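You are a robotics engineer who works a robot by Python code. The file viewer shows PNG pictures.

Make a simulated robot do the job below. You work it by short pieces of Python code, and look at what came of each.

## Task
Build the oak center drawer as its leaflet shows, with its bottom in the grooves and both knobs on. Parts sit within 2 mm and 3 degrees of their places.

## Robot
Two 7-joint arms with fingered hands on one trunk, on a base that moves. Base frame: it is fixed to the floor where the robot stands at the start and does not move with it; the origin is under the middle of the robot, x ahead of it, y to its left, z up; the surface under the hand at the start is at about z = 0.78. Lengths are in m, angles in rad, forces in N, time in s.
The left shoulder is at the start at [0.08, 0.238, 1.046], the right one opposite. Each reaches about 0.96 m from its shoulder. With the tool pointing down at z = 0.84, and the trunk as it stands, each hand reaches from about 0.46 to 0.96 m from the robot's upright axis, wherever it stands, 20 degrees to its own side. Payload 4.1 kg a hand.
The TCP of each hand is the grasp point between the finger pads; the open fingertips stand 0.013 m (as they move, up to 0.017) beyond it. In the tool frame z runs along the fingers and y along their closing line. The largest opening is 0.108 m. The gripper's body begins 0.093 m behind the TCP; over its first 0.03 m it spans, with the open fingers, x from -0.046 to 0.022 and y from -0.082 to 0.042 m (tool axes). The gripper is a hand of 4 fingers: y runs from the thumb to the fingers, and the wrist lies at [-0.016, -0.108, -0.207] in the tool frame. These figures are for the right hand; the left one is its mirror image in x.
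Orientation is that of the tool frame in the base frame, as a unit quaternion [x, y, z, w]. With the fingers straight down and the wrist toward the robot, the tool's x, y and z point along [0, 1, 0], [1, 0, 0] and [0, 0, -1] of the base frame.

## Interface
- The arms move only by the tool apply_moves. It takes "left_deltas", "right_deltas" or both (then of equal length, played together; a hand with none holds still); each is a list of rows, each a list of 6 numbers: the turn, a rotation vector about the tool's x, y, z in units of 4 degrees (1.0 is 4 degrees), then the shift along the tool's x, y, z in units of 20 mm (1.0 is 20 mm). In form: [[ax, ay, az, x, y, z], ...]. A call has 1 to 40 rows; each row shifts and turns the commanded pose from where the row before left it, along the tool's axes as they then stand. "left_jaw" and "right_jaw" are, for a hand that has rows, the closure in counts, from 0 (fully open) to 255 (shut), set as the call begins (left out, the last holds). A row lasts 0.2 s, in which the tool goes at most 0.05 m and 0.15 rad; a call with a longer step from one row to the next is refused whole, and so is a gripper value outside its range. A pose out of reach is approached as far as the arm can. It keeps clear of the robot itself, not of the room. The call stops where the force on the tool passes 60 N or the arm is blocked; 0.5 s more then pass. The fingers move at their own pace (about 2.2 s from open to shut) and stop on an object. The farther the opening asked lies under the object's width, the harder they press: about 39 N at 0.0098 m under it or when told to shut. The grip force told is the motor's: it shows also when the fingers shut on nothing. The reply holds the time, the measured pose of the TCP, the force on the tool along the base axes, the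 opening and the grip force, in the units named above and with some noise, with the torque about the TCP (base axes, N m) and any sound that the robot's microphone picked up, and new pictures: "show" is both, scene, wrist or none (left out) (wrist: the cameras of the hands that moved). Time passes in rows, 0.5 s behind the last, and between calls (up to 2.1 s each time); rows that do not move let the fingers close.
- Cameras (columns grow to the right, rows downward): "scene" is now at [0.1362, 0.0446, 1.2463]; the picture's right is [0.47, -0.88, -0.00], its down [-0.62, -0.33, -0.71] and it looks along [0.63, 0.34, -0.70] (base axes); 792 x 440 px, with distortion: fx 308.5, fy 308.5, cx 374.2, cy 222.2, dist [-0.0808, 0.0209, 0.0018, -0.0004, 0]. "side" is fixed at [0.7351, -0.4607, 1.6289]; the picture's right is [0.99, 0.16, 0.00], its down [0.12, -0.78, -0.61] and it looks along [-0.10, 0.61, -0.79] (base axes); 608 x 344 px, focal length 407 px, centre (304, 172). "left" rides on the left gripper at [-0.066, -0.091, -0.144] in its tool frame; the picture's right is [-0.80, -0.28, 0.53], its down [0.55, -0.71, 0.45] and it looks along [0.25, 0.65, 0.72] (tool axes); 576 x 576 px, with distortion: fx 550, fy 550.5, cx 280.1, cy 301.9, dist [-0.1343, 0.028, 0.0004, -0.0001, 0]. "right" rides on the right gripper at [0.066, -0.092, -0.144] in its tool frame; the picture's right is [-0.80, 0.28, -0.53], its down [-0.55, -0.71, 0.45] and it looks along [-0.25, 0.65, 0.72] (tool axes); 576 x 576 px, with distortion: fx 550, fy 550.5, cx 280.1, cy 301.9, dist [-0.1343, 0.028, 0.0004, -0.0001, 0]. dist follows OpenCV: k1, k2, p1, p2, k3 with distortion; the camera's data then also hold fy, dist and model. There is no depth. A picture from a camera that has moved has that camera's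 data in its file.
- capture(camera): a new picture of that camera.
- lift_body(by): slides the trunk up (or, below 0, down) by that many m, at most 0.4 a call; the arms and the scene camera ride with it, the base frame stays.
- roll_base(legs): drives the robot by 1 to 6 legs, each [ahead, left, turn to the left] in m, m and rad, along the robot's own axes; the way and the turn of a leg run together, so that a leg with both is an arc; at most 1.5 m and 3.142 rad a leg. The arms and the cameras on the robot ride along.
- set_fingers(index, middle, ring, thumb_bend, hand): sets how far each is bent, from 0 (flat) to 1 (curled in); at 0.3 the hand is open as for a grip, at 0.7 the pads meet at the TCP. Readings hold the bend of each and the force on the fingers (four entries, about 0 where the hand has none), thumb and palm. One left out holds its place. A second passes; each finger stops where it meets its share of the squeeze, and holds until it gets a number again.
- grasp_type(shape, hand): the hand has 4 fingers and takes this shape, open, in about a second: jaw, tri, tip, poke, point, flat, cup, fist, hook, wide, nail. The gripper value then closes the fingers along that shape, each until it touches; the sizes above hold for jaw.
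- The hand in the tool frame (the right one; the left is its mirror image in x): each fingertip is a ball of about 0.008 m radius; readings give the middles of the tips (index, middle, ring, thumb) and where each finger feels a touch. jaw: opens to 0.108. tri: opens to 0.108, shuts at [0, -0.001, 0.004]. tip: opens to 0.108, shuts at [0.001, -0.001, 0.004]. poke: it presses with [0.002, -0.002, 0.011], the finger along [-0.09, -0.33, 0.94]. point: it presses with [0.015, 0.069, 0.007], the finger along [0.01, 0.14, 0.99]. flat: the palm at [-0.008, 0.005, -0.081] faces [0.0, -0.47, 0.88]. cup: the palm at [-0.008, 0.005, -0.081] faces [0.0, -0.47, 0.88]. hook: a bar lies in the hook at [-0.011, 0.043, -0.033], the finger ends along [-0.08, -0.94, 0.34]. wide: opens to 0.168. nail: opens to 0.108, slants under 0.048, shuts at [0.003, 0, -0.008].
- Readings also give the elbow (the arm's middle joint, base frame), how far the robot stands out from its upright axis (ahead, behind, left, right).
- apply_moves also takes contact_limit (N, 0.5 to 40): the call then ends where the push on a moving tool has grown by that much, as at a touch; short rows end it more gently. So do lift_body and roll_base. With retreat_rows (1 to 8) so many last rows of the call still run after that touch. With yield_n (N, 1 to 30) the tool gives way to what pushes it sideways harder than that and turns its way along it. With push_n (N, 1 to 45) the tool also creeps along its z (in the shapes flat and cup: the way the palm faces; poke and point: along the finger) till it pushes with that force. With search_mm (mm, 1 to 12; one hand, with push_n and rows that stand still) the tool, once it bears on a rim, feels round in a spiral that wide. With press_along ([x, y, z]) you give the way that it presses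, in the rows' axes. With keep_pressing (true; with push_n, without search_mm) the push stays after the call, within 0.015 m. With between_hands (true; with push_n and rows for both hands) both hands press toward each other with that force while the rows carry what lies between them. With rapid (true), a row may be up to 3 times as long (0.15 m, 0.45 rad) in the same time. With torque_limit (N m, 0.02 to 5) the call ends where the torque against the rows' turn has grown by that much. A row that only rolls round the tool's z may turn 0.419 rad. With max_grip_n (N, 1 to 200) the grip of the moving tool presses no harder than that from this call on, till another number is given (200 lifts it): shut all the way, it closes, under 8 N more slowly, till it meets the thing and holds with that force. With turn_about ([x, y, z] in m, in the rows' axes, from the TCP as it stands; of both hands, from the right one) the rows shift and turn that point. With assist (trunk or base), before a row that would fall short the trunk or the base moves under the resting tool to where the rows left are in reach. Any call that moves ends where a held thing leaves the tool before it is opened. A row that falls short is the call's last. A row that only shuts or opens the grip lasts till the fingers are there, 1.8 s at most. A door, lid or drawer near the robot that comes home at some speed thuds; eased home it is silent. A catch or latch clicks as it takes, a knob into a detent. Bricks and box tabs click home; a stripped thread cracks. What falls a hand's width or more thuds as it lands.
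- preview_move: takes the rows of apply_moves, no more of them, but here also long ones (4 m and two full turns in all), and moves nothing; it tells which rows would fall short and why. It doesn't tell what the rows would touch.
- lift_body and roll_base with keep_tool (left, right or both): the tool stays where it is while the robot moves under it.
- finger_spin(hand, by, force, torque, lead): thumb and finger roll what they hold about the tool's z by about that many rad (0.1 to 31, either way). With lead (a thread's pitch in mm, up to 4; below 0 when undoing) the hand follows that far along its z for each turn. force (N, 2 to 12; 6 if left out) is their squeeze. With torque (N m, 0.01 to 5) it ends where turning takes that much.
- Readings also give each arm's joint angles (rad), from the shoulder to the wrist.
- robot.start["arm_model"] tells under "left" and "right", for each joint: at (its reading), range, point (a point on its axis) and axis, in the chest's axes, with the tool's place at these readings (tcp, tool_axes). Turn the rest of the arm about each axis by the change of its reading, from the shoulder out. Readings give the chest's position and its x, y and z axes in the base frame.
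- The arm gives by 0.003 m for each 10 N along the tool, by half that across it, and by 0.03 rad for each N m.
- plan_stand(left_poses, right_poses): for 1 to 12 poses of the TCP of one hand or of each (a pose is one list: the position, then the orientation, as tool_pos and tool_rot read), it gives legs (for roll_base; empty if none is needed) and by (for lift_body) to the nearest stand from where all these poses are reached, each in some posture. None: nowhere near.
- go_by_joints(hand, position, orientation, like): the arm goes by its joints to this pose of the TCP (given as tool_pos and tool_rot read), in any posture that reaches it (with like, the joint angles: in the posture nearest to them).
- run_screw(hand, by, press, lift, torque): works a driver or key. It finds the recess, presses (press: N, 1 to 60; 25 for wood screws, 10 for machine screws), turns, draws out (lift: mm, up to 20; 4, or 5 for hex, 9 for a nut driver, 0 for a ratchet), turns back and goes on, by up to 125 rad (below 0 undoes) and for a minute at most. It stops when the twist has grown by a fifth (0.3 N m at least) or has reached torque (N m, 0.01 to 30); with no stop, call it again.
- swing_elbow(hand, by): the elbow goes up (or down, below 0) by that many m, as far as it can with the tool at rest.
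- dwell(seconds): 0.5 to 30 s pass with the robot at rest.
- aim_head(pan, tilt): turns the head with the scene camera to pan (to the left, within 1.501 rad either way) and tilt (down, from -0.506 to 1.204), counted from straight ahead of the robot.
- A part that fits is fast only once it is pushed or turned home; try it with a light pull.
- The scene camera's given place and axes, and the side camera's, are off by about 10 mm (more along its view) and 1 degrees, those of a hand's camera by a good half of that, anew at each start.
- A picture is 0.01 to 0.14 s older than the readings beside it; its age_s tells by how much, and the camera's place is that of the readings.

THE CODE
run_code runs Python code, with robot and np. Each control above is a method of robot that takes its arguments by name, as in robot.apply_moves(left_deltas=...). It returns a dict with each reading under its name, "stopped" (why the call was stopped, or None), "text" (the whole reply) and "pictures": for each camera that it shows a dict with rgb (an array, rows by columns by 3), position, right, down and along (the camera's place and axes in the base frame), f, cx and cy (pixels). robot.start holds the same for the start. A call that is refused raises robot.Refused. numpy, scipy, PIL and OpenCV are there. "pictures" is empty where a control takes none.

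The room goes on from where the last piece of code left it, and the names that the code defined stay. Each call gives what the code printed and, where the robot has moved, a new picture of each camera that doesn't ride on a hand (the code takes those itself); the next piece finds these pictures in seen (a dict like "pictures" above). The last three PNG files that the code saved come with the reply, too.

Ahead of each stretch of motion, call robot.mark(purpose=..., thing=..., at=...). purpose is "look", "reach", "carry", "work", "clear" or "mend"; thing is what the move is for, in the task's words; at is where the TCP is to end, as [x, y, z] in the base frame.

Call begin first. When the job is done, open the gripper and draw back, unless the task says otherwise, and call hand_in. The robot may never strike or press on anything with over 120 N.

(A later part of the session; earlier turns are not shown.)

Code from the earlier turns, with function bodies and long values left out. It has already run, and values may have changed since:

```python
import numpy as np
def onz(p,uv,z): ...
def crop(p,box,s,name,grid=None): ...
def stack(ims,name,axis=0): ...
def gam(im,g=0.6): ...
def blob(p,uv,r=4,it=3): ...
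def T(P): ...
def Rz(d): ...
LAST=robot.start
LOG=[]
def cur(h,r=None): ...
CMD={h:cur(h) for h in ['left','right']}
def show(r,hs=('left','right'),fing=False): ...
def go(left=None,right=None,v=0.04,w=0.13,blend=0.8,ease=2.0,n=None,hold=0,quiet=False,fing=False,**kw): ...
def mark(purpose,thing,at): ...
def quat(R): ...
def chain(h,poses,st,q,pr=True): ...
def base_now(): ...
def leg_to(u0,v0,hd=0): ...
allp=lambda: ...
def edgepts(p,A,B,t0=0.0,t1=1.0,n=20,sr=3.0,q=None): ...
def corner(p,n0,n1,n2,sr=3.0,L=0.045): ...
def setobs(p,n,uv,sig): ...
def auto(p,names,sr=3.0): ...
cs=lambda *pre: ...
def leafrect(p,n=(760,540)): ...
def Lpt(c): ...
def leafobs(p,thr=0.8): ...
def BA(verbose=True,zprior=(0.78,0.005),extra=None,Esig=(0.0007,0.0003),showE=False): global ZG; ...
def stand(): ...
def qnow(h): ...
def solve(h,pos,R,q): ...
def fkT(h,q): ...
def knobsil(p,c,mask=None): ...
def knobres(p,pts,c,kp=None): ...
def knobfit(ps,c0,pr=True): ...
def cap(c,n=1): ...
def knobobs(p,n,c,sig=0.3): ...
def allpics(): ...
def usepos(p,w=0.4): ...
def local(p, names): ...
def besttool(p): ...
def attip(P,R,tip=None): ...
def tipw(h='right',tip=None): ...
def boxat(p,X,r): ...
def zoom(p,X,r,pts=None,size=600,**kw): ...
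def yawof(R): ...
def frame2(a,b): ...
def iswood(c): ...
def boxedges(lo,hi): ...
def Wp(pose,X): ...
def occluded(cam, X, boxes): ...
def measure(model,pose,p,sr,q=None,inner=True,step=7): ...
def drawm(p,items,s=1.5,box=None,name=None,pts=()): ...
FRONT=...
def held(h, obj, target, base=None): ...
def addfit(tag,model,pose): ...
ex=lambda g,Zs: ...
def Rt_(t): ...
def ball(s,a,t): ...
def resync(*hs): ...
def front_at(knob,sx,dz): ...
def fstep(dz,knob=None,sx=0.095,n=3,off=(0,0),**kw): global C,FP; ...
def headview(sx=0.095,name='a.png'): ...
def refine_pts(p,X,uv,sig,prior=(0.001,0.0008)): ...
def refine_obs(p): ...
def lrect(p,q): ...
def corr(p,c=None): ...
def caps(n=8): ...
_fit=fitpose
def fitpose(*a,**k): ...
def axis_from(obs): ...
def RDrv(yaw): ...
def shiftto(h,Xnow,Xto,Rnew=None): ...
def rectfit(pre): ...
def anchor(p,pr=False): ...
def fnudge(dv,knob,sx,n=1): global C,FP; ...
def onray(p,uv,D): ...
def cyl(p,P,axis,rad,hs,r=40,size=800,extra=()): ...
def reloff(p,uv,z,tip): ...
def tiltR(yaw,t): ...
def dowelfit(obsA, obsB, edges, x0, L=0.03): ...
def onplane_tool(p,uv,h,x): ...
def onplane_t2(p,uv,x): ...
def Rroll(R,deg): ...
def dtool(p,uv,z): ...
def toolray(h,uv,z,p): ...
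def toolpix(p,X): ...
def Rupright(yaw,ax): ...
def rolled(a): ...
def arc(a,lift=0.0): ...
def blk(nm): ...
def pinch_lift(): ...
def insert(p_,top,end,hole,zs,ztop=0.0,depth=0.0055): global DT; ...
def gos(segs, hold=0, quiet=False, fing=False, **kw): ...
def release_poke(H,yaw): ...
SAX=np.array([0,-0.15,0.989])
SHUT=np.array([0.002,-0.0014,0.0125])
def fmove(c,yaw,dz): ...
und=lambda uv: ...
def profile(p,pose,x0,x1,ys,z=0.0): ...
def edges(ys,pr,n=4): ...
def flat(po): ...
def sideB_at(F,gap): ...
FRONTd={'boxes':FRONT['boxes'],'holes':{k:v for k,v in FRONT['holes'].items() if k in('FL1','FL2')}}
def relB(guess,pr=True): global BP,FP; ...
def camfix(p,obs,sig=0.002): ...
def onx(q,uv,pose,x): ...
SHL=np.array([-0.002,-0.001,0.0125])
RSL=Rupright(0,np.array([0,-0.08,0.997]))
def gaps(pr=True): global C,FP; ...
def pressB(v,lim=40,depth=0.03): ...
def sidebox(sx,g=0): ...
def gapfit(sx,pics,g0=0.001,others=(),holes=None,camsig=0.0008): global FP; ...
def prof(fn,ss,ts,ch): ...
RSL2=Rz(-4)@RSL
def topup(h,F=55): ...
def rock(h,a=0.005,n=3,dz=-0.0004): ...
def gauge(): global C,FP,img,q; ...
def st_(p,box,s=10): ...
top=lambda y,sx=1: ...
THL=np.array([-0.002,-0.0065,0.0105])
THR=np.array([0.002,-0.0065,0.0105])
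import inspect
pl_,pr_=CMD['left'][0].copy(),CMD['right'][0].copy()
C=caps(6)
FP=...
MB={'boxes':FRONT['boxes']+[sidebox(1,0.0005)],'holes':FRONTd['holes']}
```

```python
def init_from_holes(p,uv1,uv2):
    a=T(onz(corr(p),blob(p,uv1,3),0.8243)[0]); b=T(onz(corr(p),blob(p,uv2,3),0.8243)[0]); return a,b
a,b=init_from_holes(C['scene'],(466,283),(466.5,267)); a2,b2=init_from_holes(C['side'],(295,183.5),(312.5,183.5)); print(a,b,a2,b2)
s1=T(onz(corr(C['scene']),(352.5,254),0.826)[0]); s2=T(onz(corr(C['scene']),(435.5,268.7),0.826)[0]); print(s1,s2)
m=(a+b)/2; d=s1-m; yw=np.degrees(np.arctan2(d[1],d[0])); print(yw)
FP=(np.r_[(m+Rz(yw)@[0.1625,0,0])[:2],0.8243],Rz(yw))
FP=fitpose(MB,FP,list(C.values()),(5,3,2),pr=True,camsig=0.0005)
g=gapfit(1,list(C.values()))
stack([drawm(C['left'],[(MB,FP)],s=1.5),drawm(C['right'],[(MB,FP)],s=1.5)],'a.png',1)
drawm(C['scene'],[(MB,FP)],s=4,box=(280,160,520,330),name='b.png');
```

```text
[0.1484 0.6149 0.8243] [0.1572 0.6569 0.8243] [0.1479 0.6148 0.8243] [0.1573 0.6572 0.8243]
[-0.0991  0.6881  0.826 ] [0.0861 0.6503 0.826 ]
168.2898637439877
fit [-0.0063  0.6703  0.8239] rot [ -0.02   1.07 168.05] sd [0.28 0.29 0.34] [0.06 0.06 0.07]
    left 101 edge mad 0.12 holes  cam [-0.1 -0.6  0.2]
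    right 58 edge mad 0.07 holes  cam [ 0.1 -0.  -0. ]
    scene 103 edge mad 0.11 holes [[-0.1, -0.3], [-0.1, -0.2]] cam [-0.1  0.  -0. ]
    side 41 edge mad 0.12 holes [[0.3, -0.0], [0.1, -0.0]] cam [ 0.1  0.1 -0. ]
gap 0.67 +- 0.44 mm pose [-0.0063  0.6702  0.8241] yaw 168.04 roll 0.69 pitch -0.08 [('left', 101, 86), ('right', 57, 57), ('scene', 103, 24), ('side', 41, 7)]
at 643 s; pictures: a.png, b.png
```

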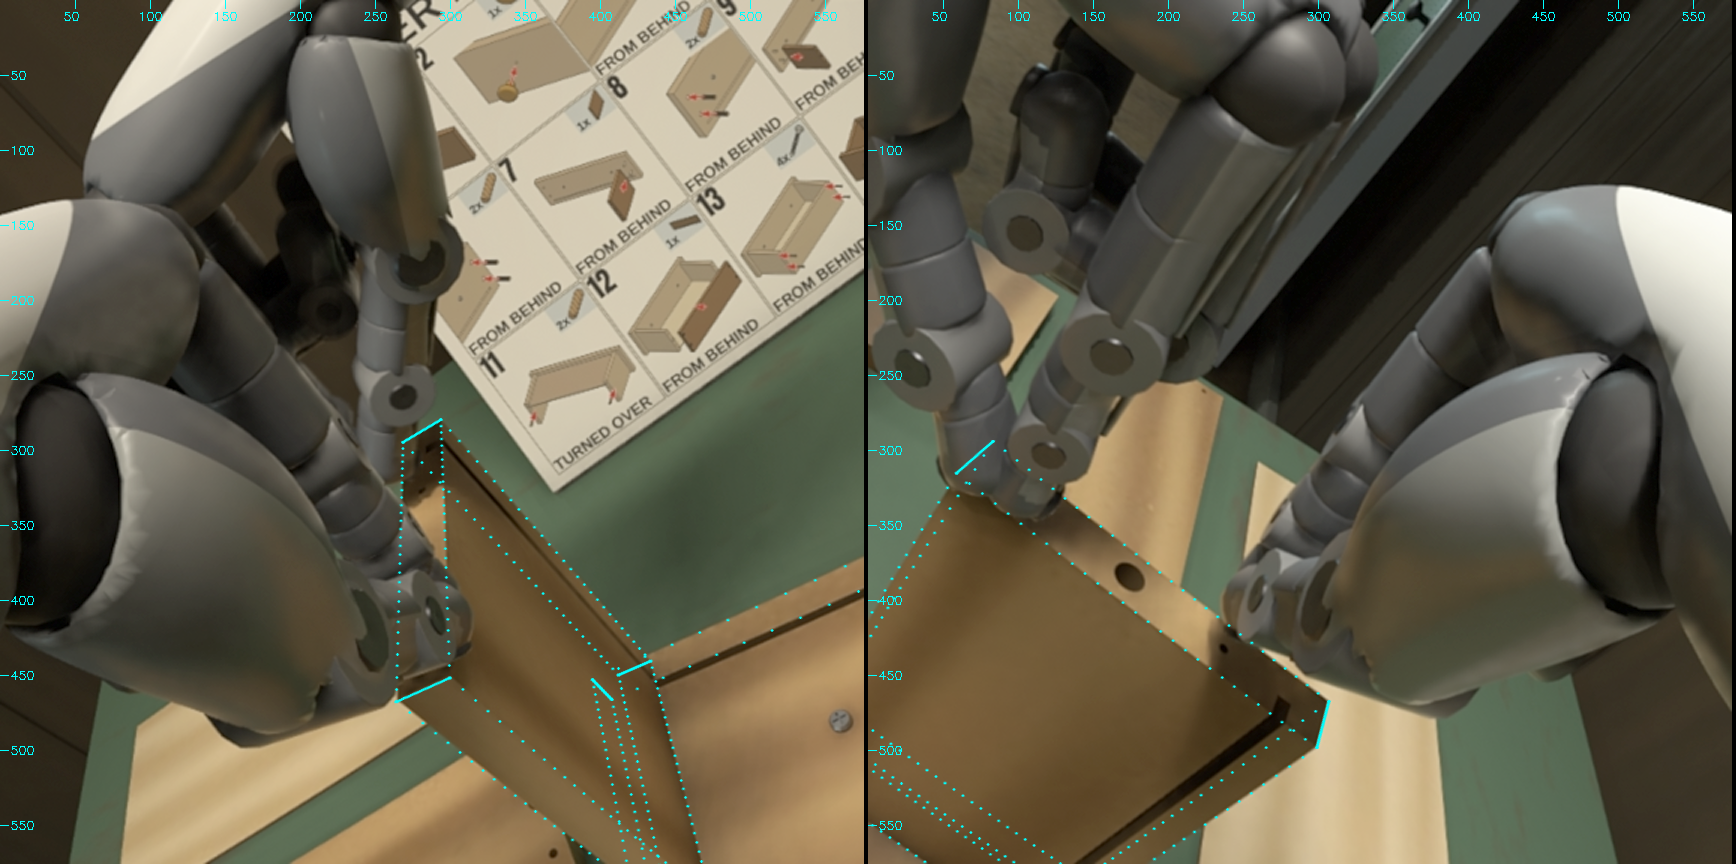

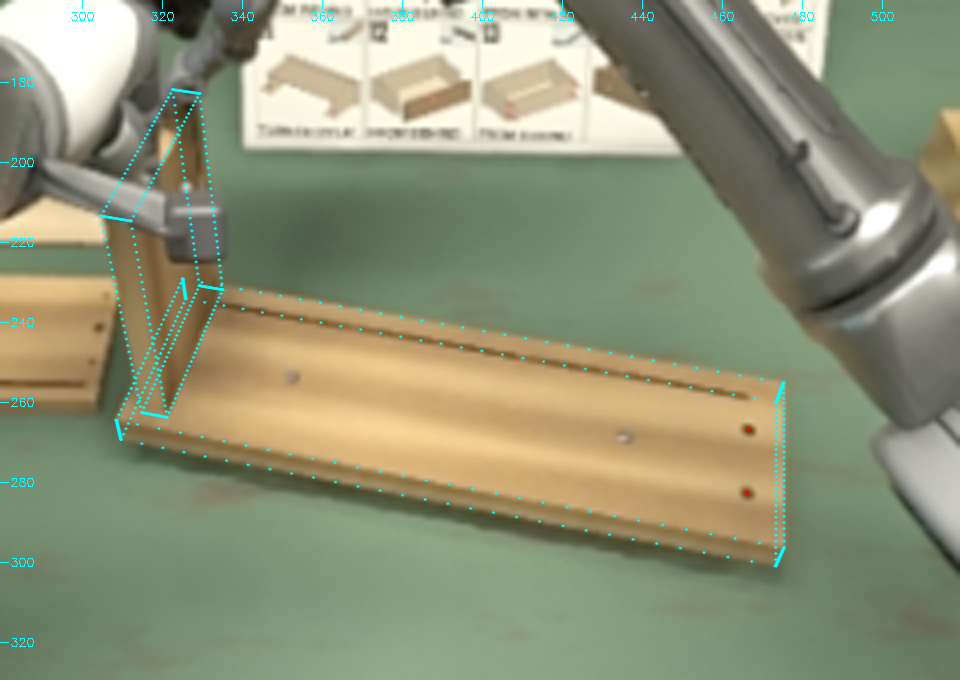

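```python
print('SHL',SHL,'SHUT',SHUT,'SAX',SAX,'THL',THL,'THR',THR); print('RSL',RSL,'\nRSL2',RSL2)
for L_ in LOG[-34:]:
    pl_,Rl=cur('left',L_); pr_,Rr=cur('right',L_)
    print(L_['t'],'L',pl_,T(L_['left_ft_force']).round(0),'z',Rl[:,2].round(2),'y',Rl[:,1].round(2),np.array(L_['left_fingertips'])[[0,3]].round(4).tolist(),'R',pr_,T(L_['right_ft_force']).round(0),(L_['stopped'] or '')[:40])
```

```text
SHL [-0.002  -0.001   0.0125] SHUT [ 0.002  -0.0014  0.0125] SAX [ 0.    -0.15   0.989] THL [-0.002  -0.0065  0.0105] THR [ 0.002  -0.0065  0.0105]
RSL [[-1.      0.      0.    ]
 [ 0.      0.9968  0.08  ]
 [ 0.      0.08   -0.9968]] 
RSL2 [[-0.9976  0.0695  0.0056]
 [ 0.0698  0.9944  0.0798]
 [ 0.      0.08   -0.9968]]
517.5 L [-0.0875  0.6785  0.8185] [0. 1. 3.] z [ 0.05 -0.   -1.  ] y [1.   0.   0.05] [[-0.0076, 0.0581, 0.004], [0.0085, -0.0655, 0.0008]] R [-0.0561  0.5185  0.8595] [-1. -0.  1.] 
523.8 L [-0.0876  0.6787  0.8185] [2. 1. 3.] z [ 0.05 -0.   -1.  ] y [1.   0.   0.05] [[-0.009, 0.059, 0.0033], [0.0085, -0.0655, 0.0008]] R [-0.0612  0.5211  0.8578] [ 0.  0. -1.] 
529.4 L [-0.089   0.6776  0.8203] [2. 0. 4.] z [ 0.04 -0.   -1.  ] y [1.   0.01 0.04] [[-0.009, 0.059, 0.0033], [0.0085, -0.0655, 0.0008]] R [-0.0619  0.5202  0.8471] [ 0. -3. 27.] 
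534.8 L [-0.0037  0.6924  0.8254] [-0.  1. -6.] z [ 0.01 -0.04 -1.  ] y [-0.01 -1.    0.04] [[-0.0068, 0.0598, 0.0037], [0.0085, -0.0655, 0.0008]] R [0.2707 0.6389 0.9314] [ 0.  0. -0.] 
536.5 L [-0.0025  0.691   0.8205] [ 0.  0. -4.] z [ 0.01 -0.04 -1.  ] y [-0.01 -1.    0.04] [[-0.0078, 0.0578, 0.0036], [0.0085, -0.0655, 0.0008]] R [0.2708 0.639  0.9313] [-0. -0.  0.] stopped in row 5 (left hand): the force 
544.9 L [-0.2979  0.6057  0.8335] [-0. -0.  0.] z [-0.    0.03 -1.  ] y [0.   1.   0.03] [[-0.0079, 0.0724, -0.0018], [0.009, -0.0712, -0.0025]] R [0.2709 0.6393 0.9312] [ 1.  0. -0.] 
549.2 L [-0.2911  0.6022  0.7912] [ 0.  0. -1.] z [-0.    0.03 -1.  ] y [0.01 1.   0.03] [[-0.0075, 0.0686, -0.0001], [0.0077, -0.0684, -0.0018]] R [0.2709 0.6392 0.9313] [ 0. -0.  0.] 
551.8 L [-0.2905  0.6015  0.7917] [-1. -1.  3.] z [-0.    0.02 -1.  ] y [0.   1.   0.02] [[-0.0082, 0.0542, 0.005], [0.0075, -0.0556, 0.0038]] R [0.2709 0.6391 0.9313] [-1.  0.  0.] 
562.0 L [-0.1665  0.6977  0.9344] [ 0.  0. -2.] z [ 1.    0.01 -0.02] y [-0.01  1.   -0.  ] [[-0.0084, 0.0544, 0.0051], [0.0075, -0.0556, 0.0038]] R [0.0706 0.6902 0.8377] [1. 0. 3.] 
565.4 L [-0.1677  0.6977  0.9198] [-0. -1.  2.] z [1.   0.02 0.  ] y [-0.02  1.    0.  ] [[-0.0084, 0.0544, 0.0051], [0.0075, -0.0556, 0.0038]] R [0.0709 0.6902 0.8376] [-0.  0.  3.] stopped in row 12 (left hand): the force
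566.3 L [-0.1676  0.6973  0.9199] [-1.  0.  2.] z [1.   0.02 0.  ] y [-0.02  1.    0.  ] [[-0.0084, 0.0544, 0.0051], [0.0075, -0.0556, 0.0038]] R [0.0706 0.6902 0.8375] [ 1. -1. 12.] 
569.2 L [-0.1673  0.6967  0.9074] [-1. -0. 20.] z [1.   0.02 0.01] y [-0.02  1.    0.  ] [[-0.0114, 0.0554, 0.0049], [0.0056, -0.0554, 0.0027]] R [0.0707 0.6898 0.8375] [-2. -0. 10.] 
570.5 L [-0.1675  0.6978  0.9078] [-1. -0.  4.] z [1.   0.02 0.  ] y [-0.02  1.    0.  ] [[-0.0099, 0.0545, 0.0046], [0.0065, -0.0552, 0.0036]] R [0.0712 0.6901 0.8374] [ 2. -1. 10.] 
576.5 L [-0.1631  0.6925  1.0213] [ 0. -0. -0.] z [-0.    0.08 -1.  ] y [-0.    1.    0.08] [[-0.0092, 0.0712, -0.002], [0.0088, -0.0712, -0.0033]] R [0.0712 0.6906 0.8373] [-0.  1. 11.] 
577.4 L [-0.1629  0.6924  1.0213] [-0. -1. -1.] z [-0.    0.08 -1.  ] y [-0.    1.    0.08] [[-0.0001, 0.0611, 0.0028], [0.007, -0.0609, 0.0031]] R [0.0713 0.6903 0.8373] [-1.  1. 11.] 
585.1 L [-0.164   0.6921  1.0026] [1. 0. 0.] z [ 0.    0.08 -1.  ] y [0.   1.   0.08] [[-0.0017, 0.0042, 0.0038], [0.0014, -0.0207, 0.0028]] R [0.0711 0.6905 0.8372] [-0.  2. 10.] 
588.9 L [-0.1622  0.6984  0.9928] [ 0. -0.  3.] z [ 0.    0.08 -1.  ] y [-0.    1.    0.08] [[-0.0017, 0.0042, 0.0038], [-0.0024, -0.0052, 0.0017]] R [0.0714 0.6909 0.8374] [-1.  1.  4.] stopped in row 16 (left hand): the force
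590.3 L [-0.1642  0.6652  0.9949] [ 0. -1.  0.] z [ 0.    0.08 -1.  ] y [0.   1.   0.08] [[-0.0017, 0.0042, 0.0038], [-0.0024, -0.0052, 0.0017]] R [0.0714 0.6909 0.8372] [-0. -2. 13.] 
592.6 L [-0.1627  0.6675  0.9944] [-1. -1.  6.] z [ 0.01  0.08 -1.  ] y [0.   1.   0.08] [[-0.0017, 0.0042, 0.0038], [-0.0024, -0.0052, 0.0017]] R [0.0711 0.6922 0.8362] [-1.  0.  4.] stopped in row 9 (left hand): the force 
596.3 L [-0.1637  0.6879  0.9902] [-3. -5. 49.] z [ 0.01  0.1  -1.  ] y [-0.   1.   0.1] [[-0.0019, 0.0057, 0.0037], [-0.0018, -0.0022, 0.0008]] R [0.0703 0.6915 0.836 ] [ 0. -1. 13.] 
597.6 L [-0.1629  0.6868  0.9884] [-7. -6. 53.] z [ 0.01  0.1  -0.99] y [-0.01  0.99  0.1 ] [[-0.0019, 0.0057, 0.0037], [-0.0018, -0.0022, 0.0008]] R [0.0705 0.6912 0.836 ] [ 2.  0. 14.] 
598.9 L [-0.1626  0.6872  0.988 ] [-7. -4. 55.] z [ 0.01  0.1  -0.99] y [-0.    0.99  0.1 ] [[-0.0019, 0.0057, 0.0037], [-0.0018, -0.0022, 0.0008]] R [0.0713 0.6907 0.8381] [ 2. -1. 12.] 
600.2 L [-0.1637  0.6869  0.9882] [-2. -3. 54.] z [ 0.01  0.11 -0.99] y [-0.    0.99  0.11] [[-0.0019, 0.0057, 0.0037], [-0.0027, -0.0016, 0.0007]] R [0.0715 0.6903 0.838 ] [ 1.  0. 18.] 
601.1 L [-0.1624  0.6929  0.988 ] [-0. -1. 10.] z [ 0.02  0.11 -0.99] y [-0.    0.99  0.11] [[-0.0023, 0.005, 0.0047], [-0.0019, -0.0034, 0.0027]] R [0.0712 0.6949 0.8373] [-1. -1.  6.] stopped in row 3 (left hand): the force 
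604.8 L [-0.1612  0.6991  0.9857] [-3. -2. 50.] z [ 0.02  0.12 -0.99] y [0.08 0.99 0.12] [[-0.0019, 0.0062, 0.0043], [-0.002, -0.0024, -0.0001]] R [0.0712 0.6925 0.8364] [ 2.  1. 14.] 
606.1 L [-0.1615  0.6992  0.9856] [-1. -1. 52.] z [ 0.02  0.12 -0.99] y [0.07 0.99 0.12] [[-0.0019, 0.0062, 0.0043], [-0.002, -0.0024, -0.0001]] R [0.0712 0.6921 0.8366] [ 1.  1. 15.] 
607.4 L [-0.1617  0.6991  0.9855] [-1. -0. 54.] z [ 0.02  0.12 -0.99] y [0.08 0.99 0.12] [[-0.0019, 0.0062, 0.0043], [-0.002, -0.0024, -0.0001]] R [0.0712 0.6921 0.8368] [ 1.  0. 14.] 
610.9 L [-0.163   0.6991  0.9847] [ 1. -2. 54.] z [ 0.02  0.12 -0.99] y [0.08 0.99 0.12] [[-0.0015, 0.0053, 0.0044], [-0.002, -0.0024, -0.0001]] R [0.0707 0.6907 0.8385] [-2.  1. 14.] 
611.6 L [-0.163   0.6991  0.9846] [-0. -2. 56.] z [ 0.02  0.12 -0.99] y [0.07 0.99 0.12] [[-0.0015, 0.0053, 0.0044], [-0.002, -0.0024, -0.0001]] R [0.0707 0.6906 0.8385] [-1.  1. 13.] 
615.0 L [-0.1632  0.7043  0.9859] [ 0. -1.  7.] z [ 0.02  0.13 -0.99] y [0.07 0.99 0.13] [[-0.0015, 0.0053, 0.0044], [-0.001, -0.0034, 0.0012]] R [0.072  0.6963 0.8362] [ 0. -0.  4.] stopped in row 15 (left hand): the force
619.8 L [-0.1657  0.6676  0.9887] [-1. -0.  1.] z [ 0.02  0.3  -0.96] y [0.07 0.95 0.3 ] [[-0.002, 0.0059, 0.0051], [-0.0018, -0.0023, 0.0021]] R [-0.1619  0.7309  0.9908] [ 0.  0. -1.] 
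627.7 L [-0.1648  0.6641  0.9853] [-6. -4. 24.] z [ 0.02  0.3  -0.95] y [0.07 0.95 0.3 ] [[-0.0009, 0.0066, 0.0056], [-0.0029, -0.0013, 0.001]] R [-0.1589  0.7318  0.9836] [-2.  2. 15.] 
633.8 L [-0.1618  0.6639  0.9795] [-6. -3. 28.] z [ 0.02  0.31 -0.95] y [0.07 0.95 0.31] [[-0.0007, 0.0084, 0.0052], [-0.0023, 0.0007, 0.0]] R [-0.1563  0.7288  0.9771] [-8.  1. 24.] 
637.8 L [-0.1637  0.6666  0.9905] [0. 0. 0.] z [ 0.02  0.29 -0.96] y [0.07 0.95 0.29] [[-0.0008, 0.0068, 0.0051], [-0.0021, -0.0016, 0.0021]] R [-0.1603  0.7326  0.9949] [-0. -0.  0.]
at 643 s; pictures: none, as the robot has not moved
```

```python
FP=flat(FP); yF=np.degrees(np.arctan2(FP[1][1,0],FP[1][0,0]))-180; print(yF)
def FW(x,y,z): return FP[0]+FP[1]@np.array([x,y,z])
IBL=np.array([-0.0018,0.0058,0.0042])   # left index ball, tip shape shut
RL3=Rz(yF)@RSL; pL=attip(FW(0.1625,0,0.1507+0.008+0.004),RL3,IBL)
RS=Rupright(45,SAX); pR=attip(FW(-0.125,0,0),RS,SHUT)
print(pL,pR[0])
st=stand(); print(st)
pr0,Rr0=CMD['right']
wr=[(pr0+[0.03,0,0.012],None),(np.array([0.0,0.69,0.97]),Rupright(65,SAX)),(pR[0]+[0,0,0.04],RS),(pR[0]+[0,0,0.004],RS)]
chain('left',[('now',*CMD['left']),('top',*pL)],st,qnow('left'))
chain('right',[('now',*CMD['right'])]+[('w',p,R if R is not None else Rr0) for p,R in wr],st,qnow('right'))
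mark('reach','front',pR[0])
r=gos([dict(left=[(CMD['left'][0]+[0,0.002,0.004],None),(pL[0]+[0,0,0.002],pL[1]),pL],right=wr,v=0.035),dict(right=[pR[0]+[0,0,-0.007]],n=4,ease=0)],hold=2,fing=True)
C=caps(6); g=gapfit(1,list(C.values()))
print('ball rel',FP[1].T@(tipw('left',IBL)-FP[0]))
stack([drawm(C['left'],[(MB,FP)],s=1.5),drawm(C['right'],[(MB,FP)],s=1.5)],'a.png',1);
```

```text
-11.959608877906476
(array([-0.1683,  0.6983,  0.9907]), array([[-0.9783,  0.2066,  0.0166],
       [ 0.2072,  0.9752,  0.0782],
       [ 0.    ,  0.08  , -0.9968]])) [0.1178 0.6454 0.8369]
(np.float64(-0.04914437391375667), np.float64(0.0991203199494174), np.float64(-0.007184687800856183), 1.1866)
  now          [ 1.27  1.03 -1.51  2.46  0.33 -1.5   1.79] err 0.0002 0.0002 elbow [-0.53  0.49  1.19]
  top          [ 1.21  1.04 -1.27  2.3   0.71 -1.33  1.42] err 0.0000 0.0002 elbow [-0.54  0.48  1.18]
  now          [ 0.96  0.25 -0.51  1.65  1.26 -1.33 -0.38] err 0.0000 0.0000 elbow [0.21 0.52 1.  ]
  w            [ 1.05  0.48 -0.69  1.71  1.47 -1.14 -0.34] err 0.0000 0.0000 elbow [0.28 0.53 1.05]
  w            [ 0.91  0.83 -0.81  2.12  1.18 -1.08  0.18] err 0.0000 0.0000 elbow [0.41 0.47 1.06]
  w            [ 0.53  1.04 -0.81  2.29  0.75 -0.94  0.49] err 0.0000 0.0000 elbow [0.49 0.35 1.03]
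  w            [ 0.5   1.03 -0.89  2.24  0.67 -0.86  0.49] err 0.0000 0.0000 elbow [0.49 0.34 1.02]
left p [-0.167   0.6958  0.9861] d(mm) [ 1.3 -2.4 -4.6] dR [-0.2 -0.1 -0. ] F [-0.   0.7 -0.9] M [0.   0.   0.01] w 0.0 g 25.7
   ff [0.0, 0.1, 0.1, 0.0, 0.1, 0.1] tips [[-0.001, 0.0055, 0.0043], [0.0092, -0.0032, -0.0629], [0.0281, -0.0046, -0.0705], [-0.0021, -0.0016, 0.0021]] bend [0.67, 1.0, 1.0, 0.73]
right p [0.12   0.6422 0.8365] d(mm) [ 2.2 -3.2  6.6] dR [ 0.5 -0.   0.1] F [ 4.7 -3.1 19.6] M [-0.12 -0.    0.05] w 0.0 g 25.0
   ff [0.0, 0.0, 0.0, 0.0, 0.0, 0.1] tips [[0.0002, 0.0071, 0.0068], [-0.0092, -0.003, -0.0613], [-0.0264, -0.0056, -0.0693], [0.0011, -0.0005, 0.0023]] bend [0.64, 0.99, 1.0, 0.7]
  | left_mean force: [0.38, -0.24, 0.54] | right_mean force: [-0.51, -5.17, 19.69] | left joints allow a turn about the tool's z of: [0.873, -1.571] | right joints allow a turn about the tool's z of: [1.571, -4.712] | stops so far: 2, the hardest at 62 N
gap 1.10 +- 0.47 mm pose [-0.0068  0.6701  0.8239] yaw 168.17 roll -0.12 pitch 0.06 [('left', 121, 99), ('right', 141, 0), ('scene', 94, 30), ('side', 54, 13)]
ball rel [0.1604 0.0012 0.1583]
at 654 s; pictures: scene, side, a.png
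```

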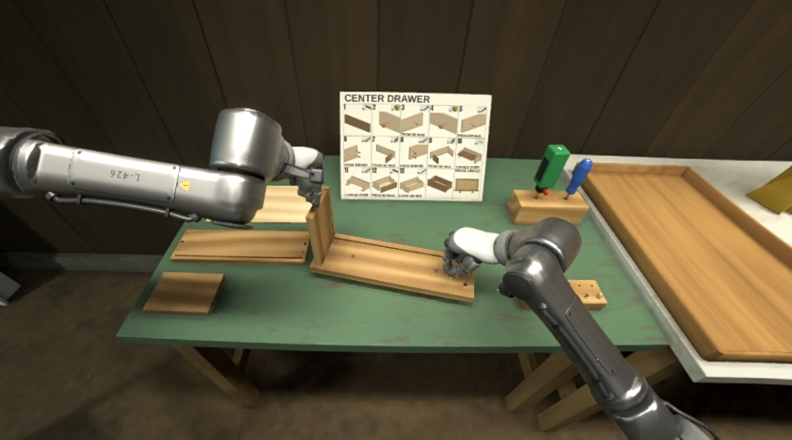

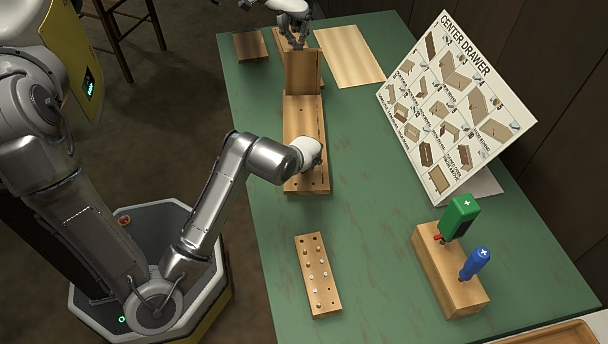

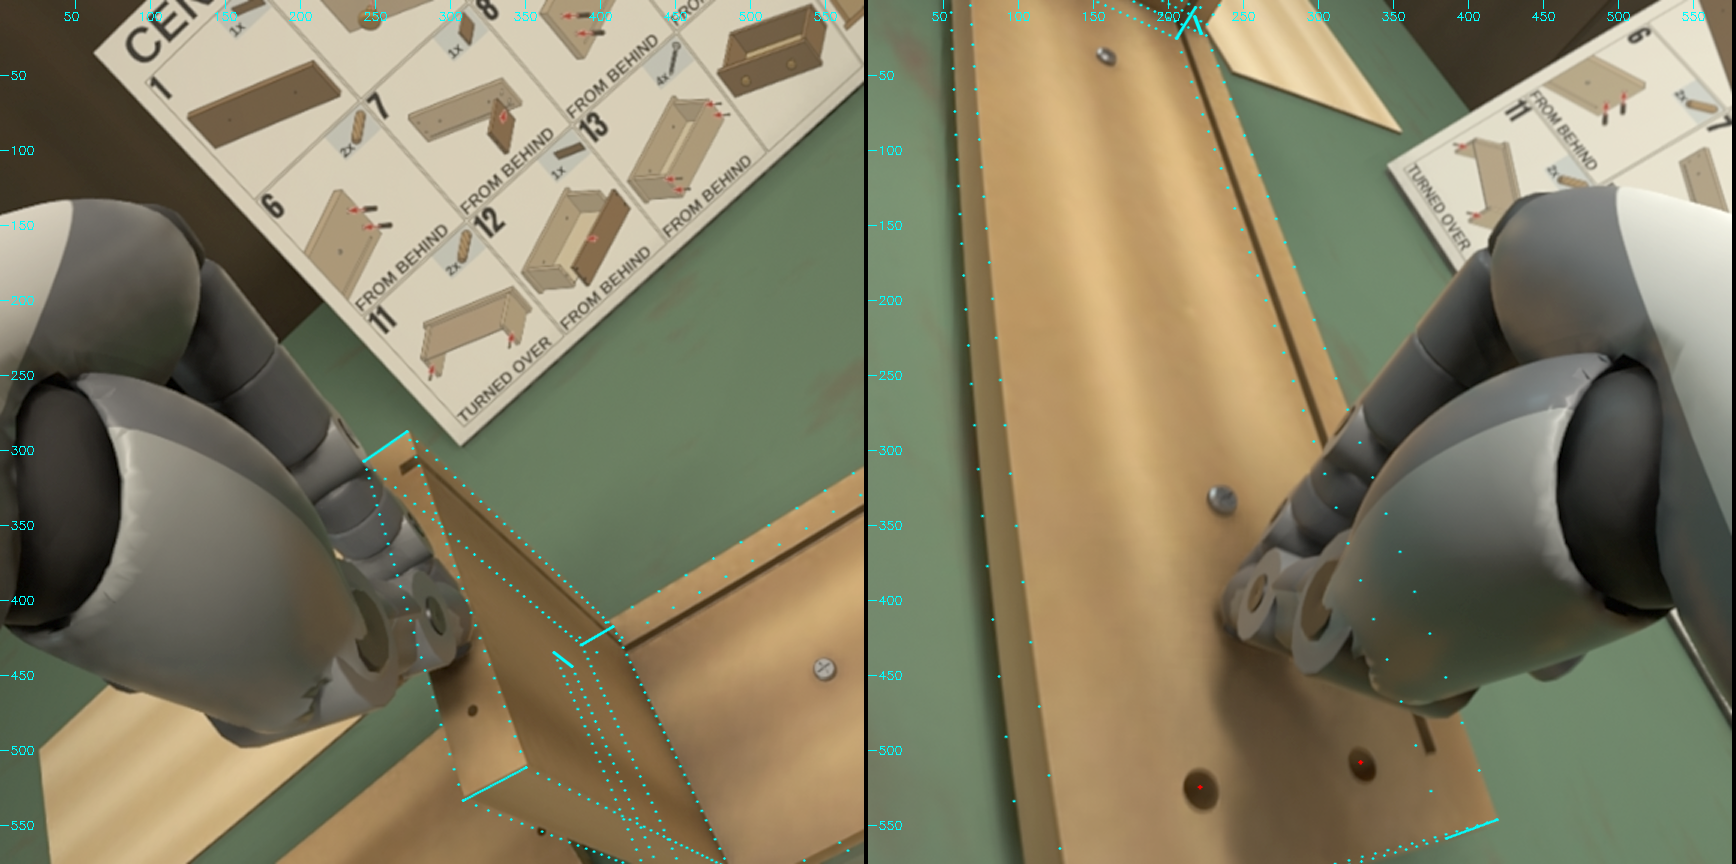

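```python
resync('left')
p=CMD['left'][0]+FP[1]@[0.0015,-0.0005,0]
mark('work','right side',p-[0,0,0.003])
r=go(left=[p,p+[0.0005,0.001,-0.024]],n=8,ease=1,blend=0.2,hold=2,fing=True)
print(T(r['left_mean force']),T(r['right_ft_force']))
C=caps(4); g=gapfit(1,list(C.values())); print('ball rel',FP[1].T@(tipw('left',np.array(r['left_fingertips'][0]))-FP[0]))
stack([drawm(C['left'],[(MB,FP)],s=2,box=(150,230,480,570)),drawm(C['scene'],[(MB,FP)],s=6,box=(270,150,390,270))],'a.png',1);
```

```text
left p [-0.1679  0.6975  0.9863] d(mm) [-0.  -0.1 24.2] dR [ 1.1 -0.1 -0.3] F [-3.1  0.1 43.3] M [ 0.17 -0.06 -0.08] w 0.0 g 25.0
   ff [0.0, 0.0, 0.1, 0.0, 0.0, 0.0] tips [[-0.0008, 0.0069, 0.0043], [0.0092, -0.0032, -0.0629], [0.0281, -0.0046, -0.0705], [-0.001, -0.0023, 0.0014]] bend [0.67, 1.0, 1.0, 0.72]
  | left_mean force: [-1.42, 1.57, 42.71] | right_mean force: [1.66, -2.18, 16.67] | left joints allow a turn about the tool's z of: [0.873, -1.571] | stops so far: 2, the hardest at 62 N
[-2.0043 -0.6811 42.71  ] [ 2.823  -0.0211 15.8   ]
gap 1.14 +- 0.47 mm pose [-0.0069  0.6705  0.8238] yaw 167.77 roll 0.52 pitch 0.00 [('left', 114, 95), ('right', 141, 0), ('scene', 100, 31), ('side', 53, 12)]
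ball rel [0.1623 0.0018 0.1589]
at 660 s; pictures: scene, side, a.png
```

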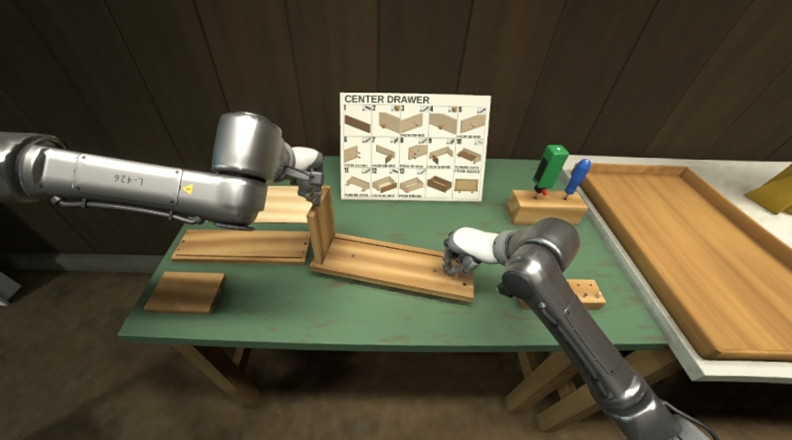

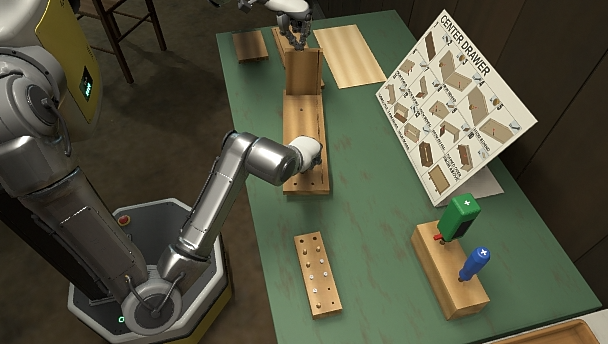

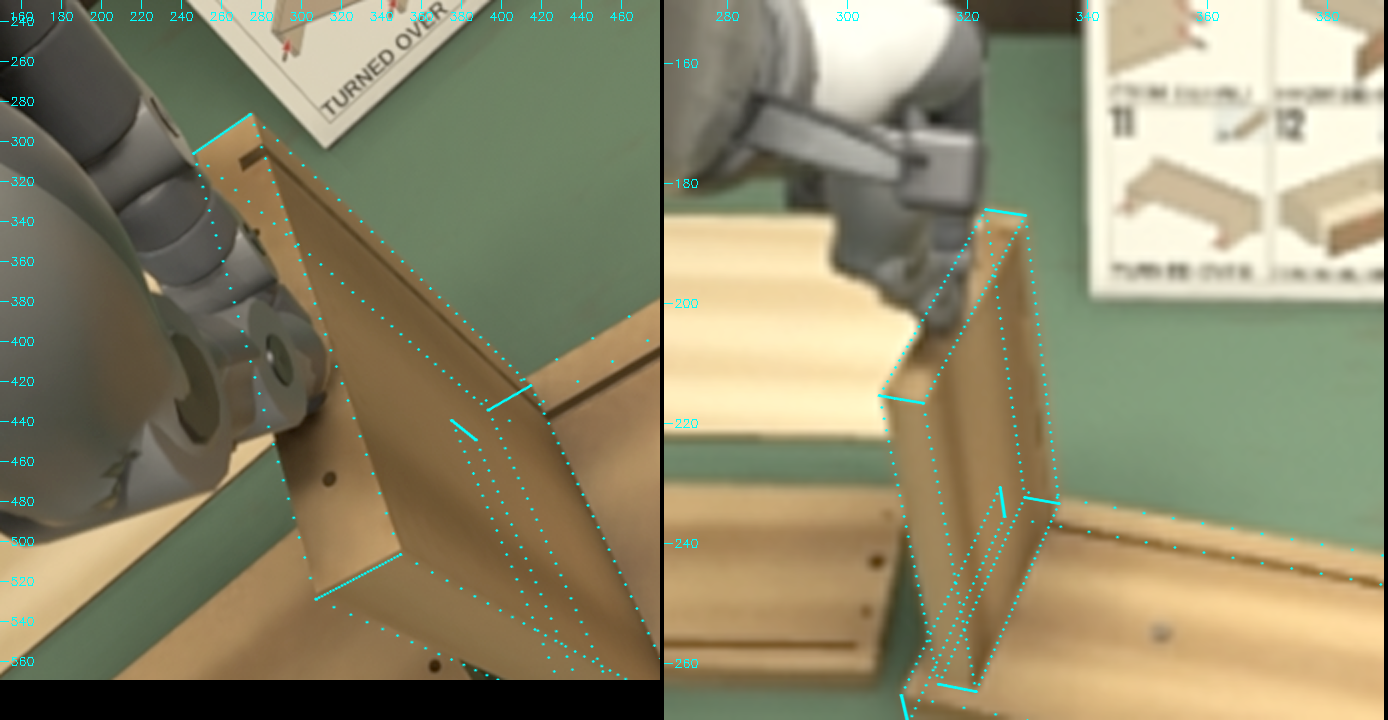

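```python
p=CMD['left'][0].copy()
r=gos([dict(left=[p+[0,0,-0.019]],n=1,ease=0),dict(left=[p+[0,0,-0.019]],n=2,ease=0),dict(left=[p+[0,0,0.021]],n=3,ease=0)],fing=True)
resync('left','right'); show(r)
C=caps(6); g=gapfit(1,list(C.values())); print('ball rel',FP[1].T@(tipw('left',np.array(r['left_fingertips'][0]))-FP[0]))
stack([drawm(C['left'],[(MB,FP)],s=2,box=(150,230,480,570)),drawm(C['scene'],[(MB,FP)],s=6,box=(270,150,390,270))],'a.png',1);
```

```text
STOPPED: stopped in row 2 (left hand): the force on the tool passed its limit at 68 N (the readings are from after the stop); the commanded pose is now the measured one
left p [-0.1675  0.7083  0.986 ] d(mm) [ 0.3 10.6  2.9] dR [ 2.  -0.6 -0.3] F [-0.7 -0.2  8.5] M [ 0.02 -0.04  0.01] w 0.0 g 25.4
   ff [0.0, 0.1, 0.0, 0.0, 0.1, 0.0] tips [[-0.0006, 0.005, 0.0049], [0.0092, -0.0032, -0.0629], [0.0281, -0.0046, -0.0705], [-0.001, -0.0023, 0.0014]] bend [0.67, 1.0, 1.0, 0.73]
  | left joints allow a turn about the tool's z of: [0.873, -1.571] | stops so far: 3, the hardest at 68 N | stopped in row 2 (left hand): the force on the tool passed its limit at 68 N (the readings are from after the stop); the commanded pose is now the measured one
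STOPPED: stopped in row 2 (left hand): the force on the tool passed its limit at 68 N (the readings are from after the stop); the commanded pose is now the measured one
left p [-0.1675  0.7083  0.986 ] d(mm) [0. 0. 0.] dR [0. 0. 0.] F [-0.7 -0.2  8.5] M [ 0.02 -0.04  0.01] w 0.0 g 25.4
right p [0.1181 0.6466 0.8364] d(mm) [0. 0. 0.] dR [0.3 0.2 0.1] F [ 0.3 -2.4  8.7] M [-0.13  0.05  0.02] w 0.0 g 24.9
  | left joints allow a turn about the tool's z of: [0.873, -1.571] | stops so far: 3, the hardest at 68 N | stopped in row 2 (left hand): the force on the tool passed its limit at 68 N (the readings are from after the stop); the commanded pose is now the measured one
gap -0.52 +- 0.64 mm pose [-0.0067  0.6695  0.8244] yaw 167.66 roll 0.68 pitch -0.10 [('left', 117, 100), ('right', 37, 0), ('scene', 101, 32), ('side', 52, 12)]
ball rel [ 0.1645 -0.0072  0.1577]
at 667 s; hardest force stop 68 N; pictures: scene, side, a.png
```

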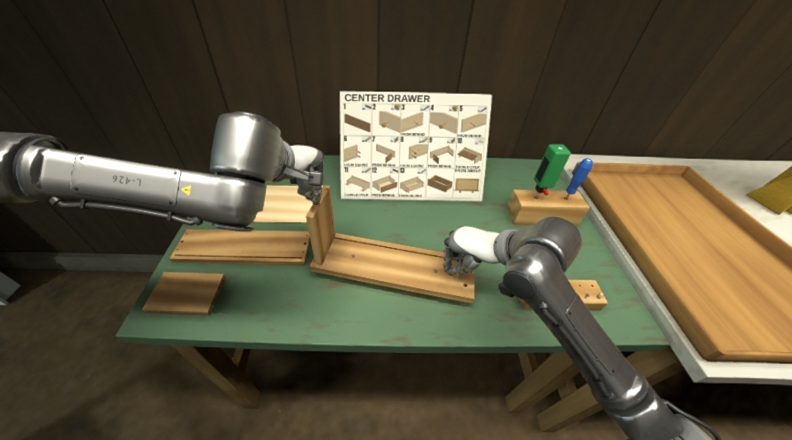

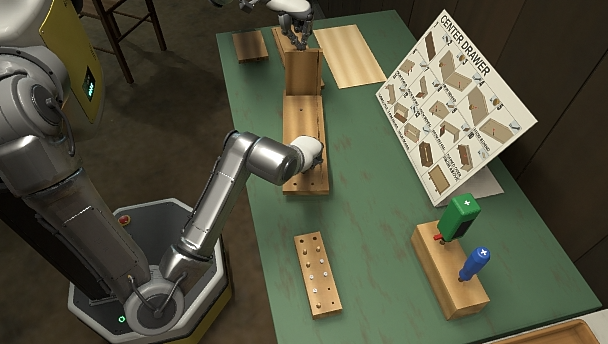

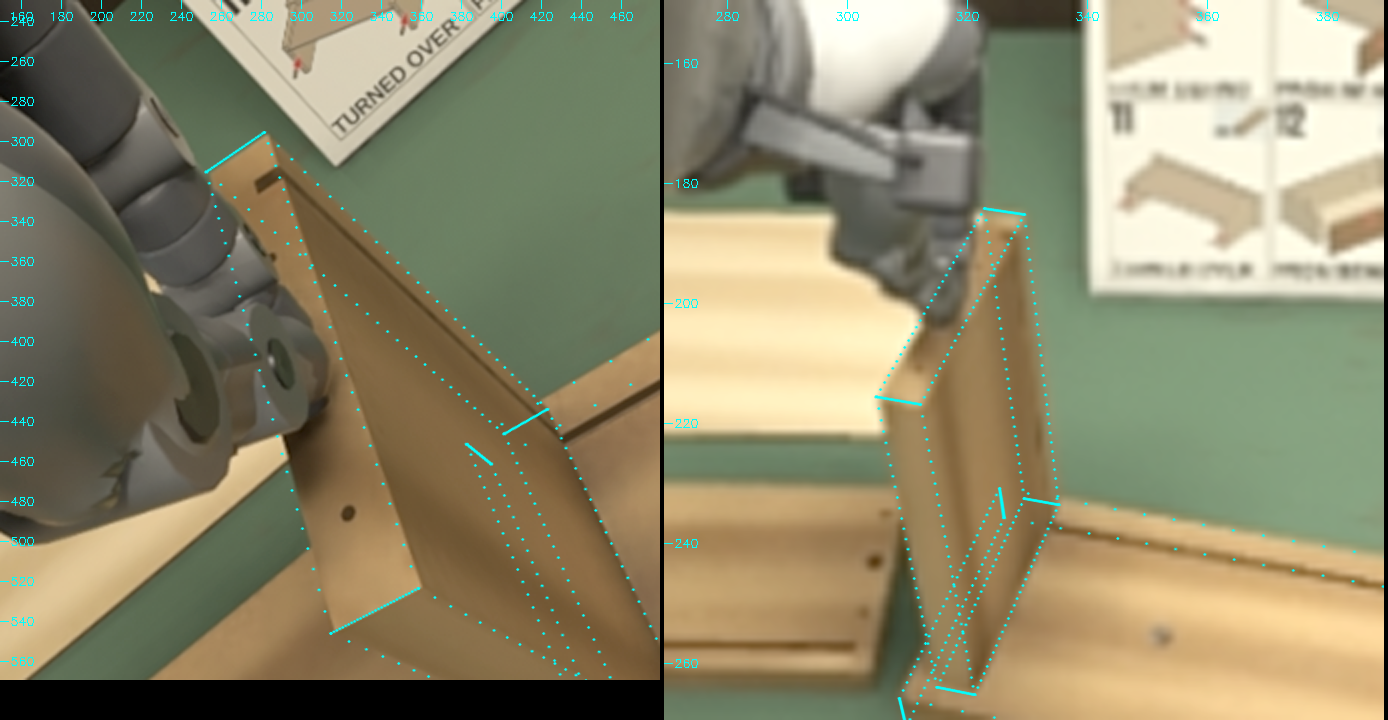

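```python
CMD['right']=cur('right')
C=caps(8)
FP=fitpose(MB,FP,list(C.values()),(8,4,2),pr=True,camsig=0.0008)
g=gapfit(1,list(C.values())); MB={'boxes':FRONT['boxes']+[sidebox(1,0)],'holes':FRONTd['holes']}
stack([drawm(C['right'],[(MB,FP)],s=1.5),gam(crop(C['left'],(370,400,490,570),5))],'a.png',1);
```

```text
fit [-0.0067  0.6699  0.8236] rot [ -0.05   0.78 167.64] sd [0.41 0.55 0.54] [0.04 0.04 0.03]
    left 117 edge mad 0.12 holes  cam [-0.2 -0.3  0.7]
    right 139 edge mad 0.12 holes [[0.5, -0.1], [0.0, -0.6]] cam [-0.1 -1.2 -0.2]
    scene 103 edge mad 0.11 holes [[-0.4, 0.3]] cam [-0.2  0.  -0. ]
    side 52 edge mad 0.10 holes [[0.3, 0.1], [0.3, -0.1]] cam [ 0.3  0.6 -0.1]
gap -0.51 +- 0.65 mm pose [-0.0065  0.6692  0.8245] yaw 167.63 roll 0.71 pitch -0.11 [('left', 117, 100), ('right', 42, 0), ('scene', 102, 33), ('side', 52, 12)]
Traceback (most recent call last):
  File "code174", line 5, in <module>
    stack([drawm(C['right'],[(MB,FP)],s=1.5),gam(crop(C['left'],(370,400,490,570),5))],'a.png',1);
                                                 ~~~~^^^^^^^^^^^^^^^^^^^^^^^^^^^^^^^
TypeError: crop() missing 1 required positional argument: 'name'
at 676 s; pictures: none, as the robot has not moved
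```

```python
src_=inspect.getsource(gapfit).replace("camsig=0.0008):","camsig=0.0008,srs=(4,2)):").replace("enumerate((4,2))","enumerate(srs)"); exec(src_)
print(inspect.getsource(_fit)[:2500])
g=gapfit(1,list(C.values()),g0=0.0003,srs=(6,5),camsig=0.0012)
stack([drawm(C['right'],[(MB,FP)],s=1.5),gam(crop(C['left'],(380,410,490,570),5,None))],'a.png',1);
```

```text
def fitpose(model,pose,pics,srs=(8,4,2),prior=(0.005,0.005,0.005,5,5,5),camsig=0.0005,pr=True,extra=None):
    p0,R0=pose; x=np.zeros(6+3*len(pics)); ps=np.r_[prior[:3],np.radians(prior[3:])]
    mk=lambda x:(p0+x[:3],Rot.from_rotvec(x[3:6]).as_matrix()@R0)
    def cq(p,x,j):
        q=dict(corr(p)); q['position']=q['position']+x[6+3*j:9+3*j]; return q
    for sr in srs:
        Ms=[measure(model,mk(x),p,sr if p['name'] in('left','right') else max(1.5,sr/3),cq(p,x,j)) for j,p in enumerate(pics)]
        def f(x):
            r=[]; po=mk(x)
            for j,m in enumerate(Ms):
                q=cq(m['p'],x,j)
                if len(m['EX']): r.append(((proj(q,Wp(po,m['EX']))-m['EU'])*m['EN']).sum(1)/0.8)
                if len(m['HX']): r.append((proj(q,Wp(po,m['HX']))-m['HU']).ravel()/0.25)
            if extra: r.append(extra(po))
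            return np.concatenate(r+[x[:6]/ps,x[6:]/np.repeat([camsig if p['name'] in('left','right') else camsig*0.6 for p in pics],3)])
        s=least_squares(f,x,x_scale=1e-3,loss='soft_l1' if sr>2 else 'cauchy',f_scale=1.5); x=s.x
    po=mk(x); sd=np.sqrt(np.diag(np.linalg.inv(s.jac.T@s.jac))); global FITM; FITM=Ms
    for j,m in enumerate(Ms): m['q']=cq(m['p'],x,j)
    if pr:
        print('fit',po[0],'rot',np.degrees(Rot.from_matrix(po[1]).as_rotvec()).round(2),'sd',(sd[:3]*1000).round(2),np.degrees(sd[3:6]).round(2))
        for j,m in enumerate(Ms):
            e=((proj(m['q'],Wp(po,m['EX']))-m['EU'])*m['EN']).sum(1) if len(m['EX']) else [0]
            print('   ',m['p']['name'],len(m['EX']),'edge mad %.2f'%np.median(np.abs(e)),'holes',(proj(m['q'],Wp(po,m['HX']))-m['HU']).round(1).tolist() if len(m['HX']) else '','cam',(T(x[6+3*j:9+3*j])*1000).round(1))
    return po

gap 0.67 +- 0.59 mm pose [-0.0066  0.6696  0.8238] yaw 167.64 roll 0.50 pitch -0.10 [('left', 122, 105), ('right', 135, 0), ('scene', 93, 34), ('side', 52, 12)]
at 676 s; pictures: a.png
```

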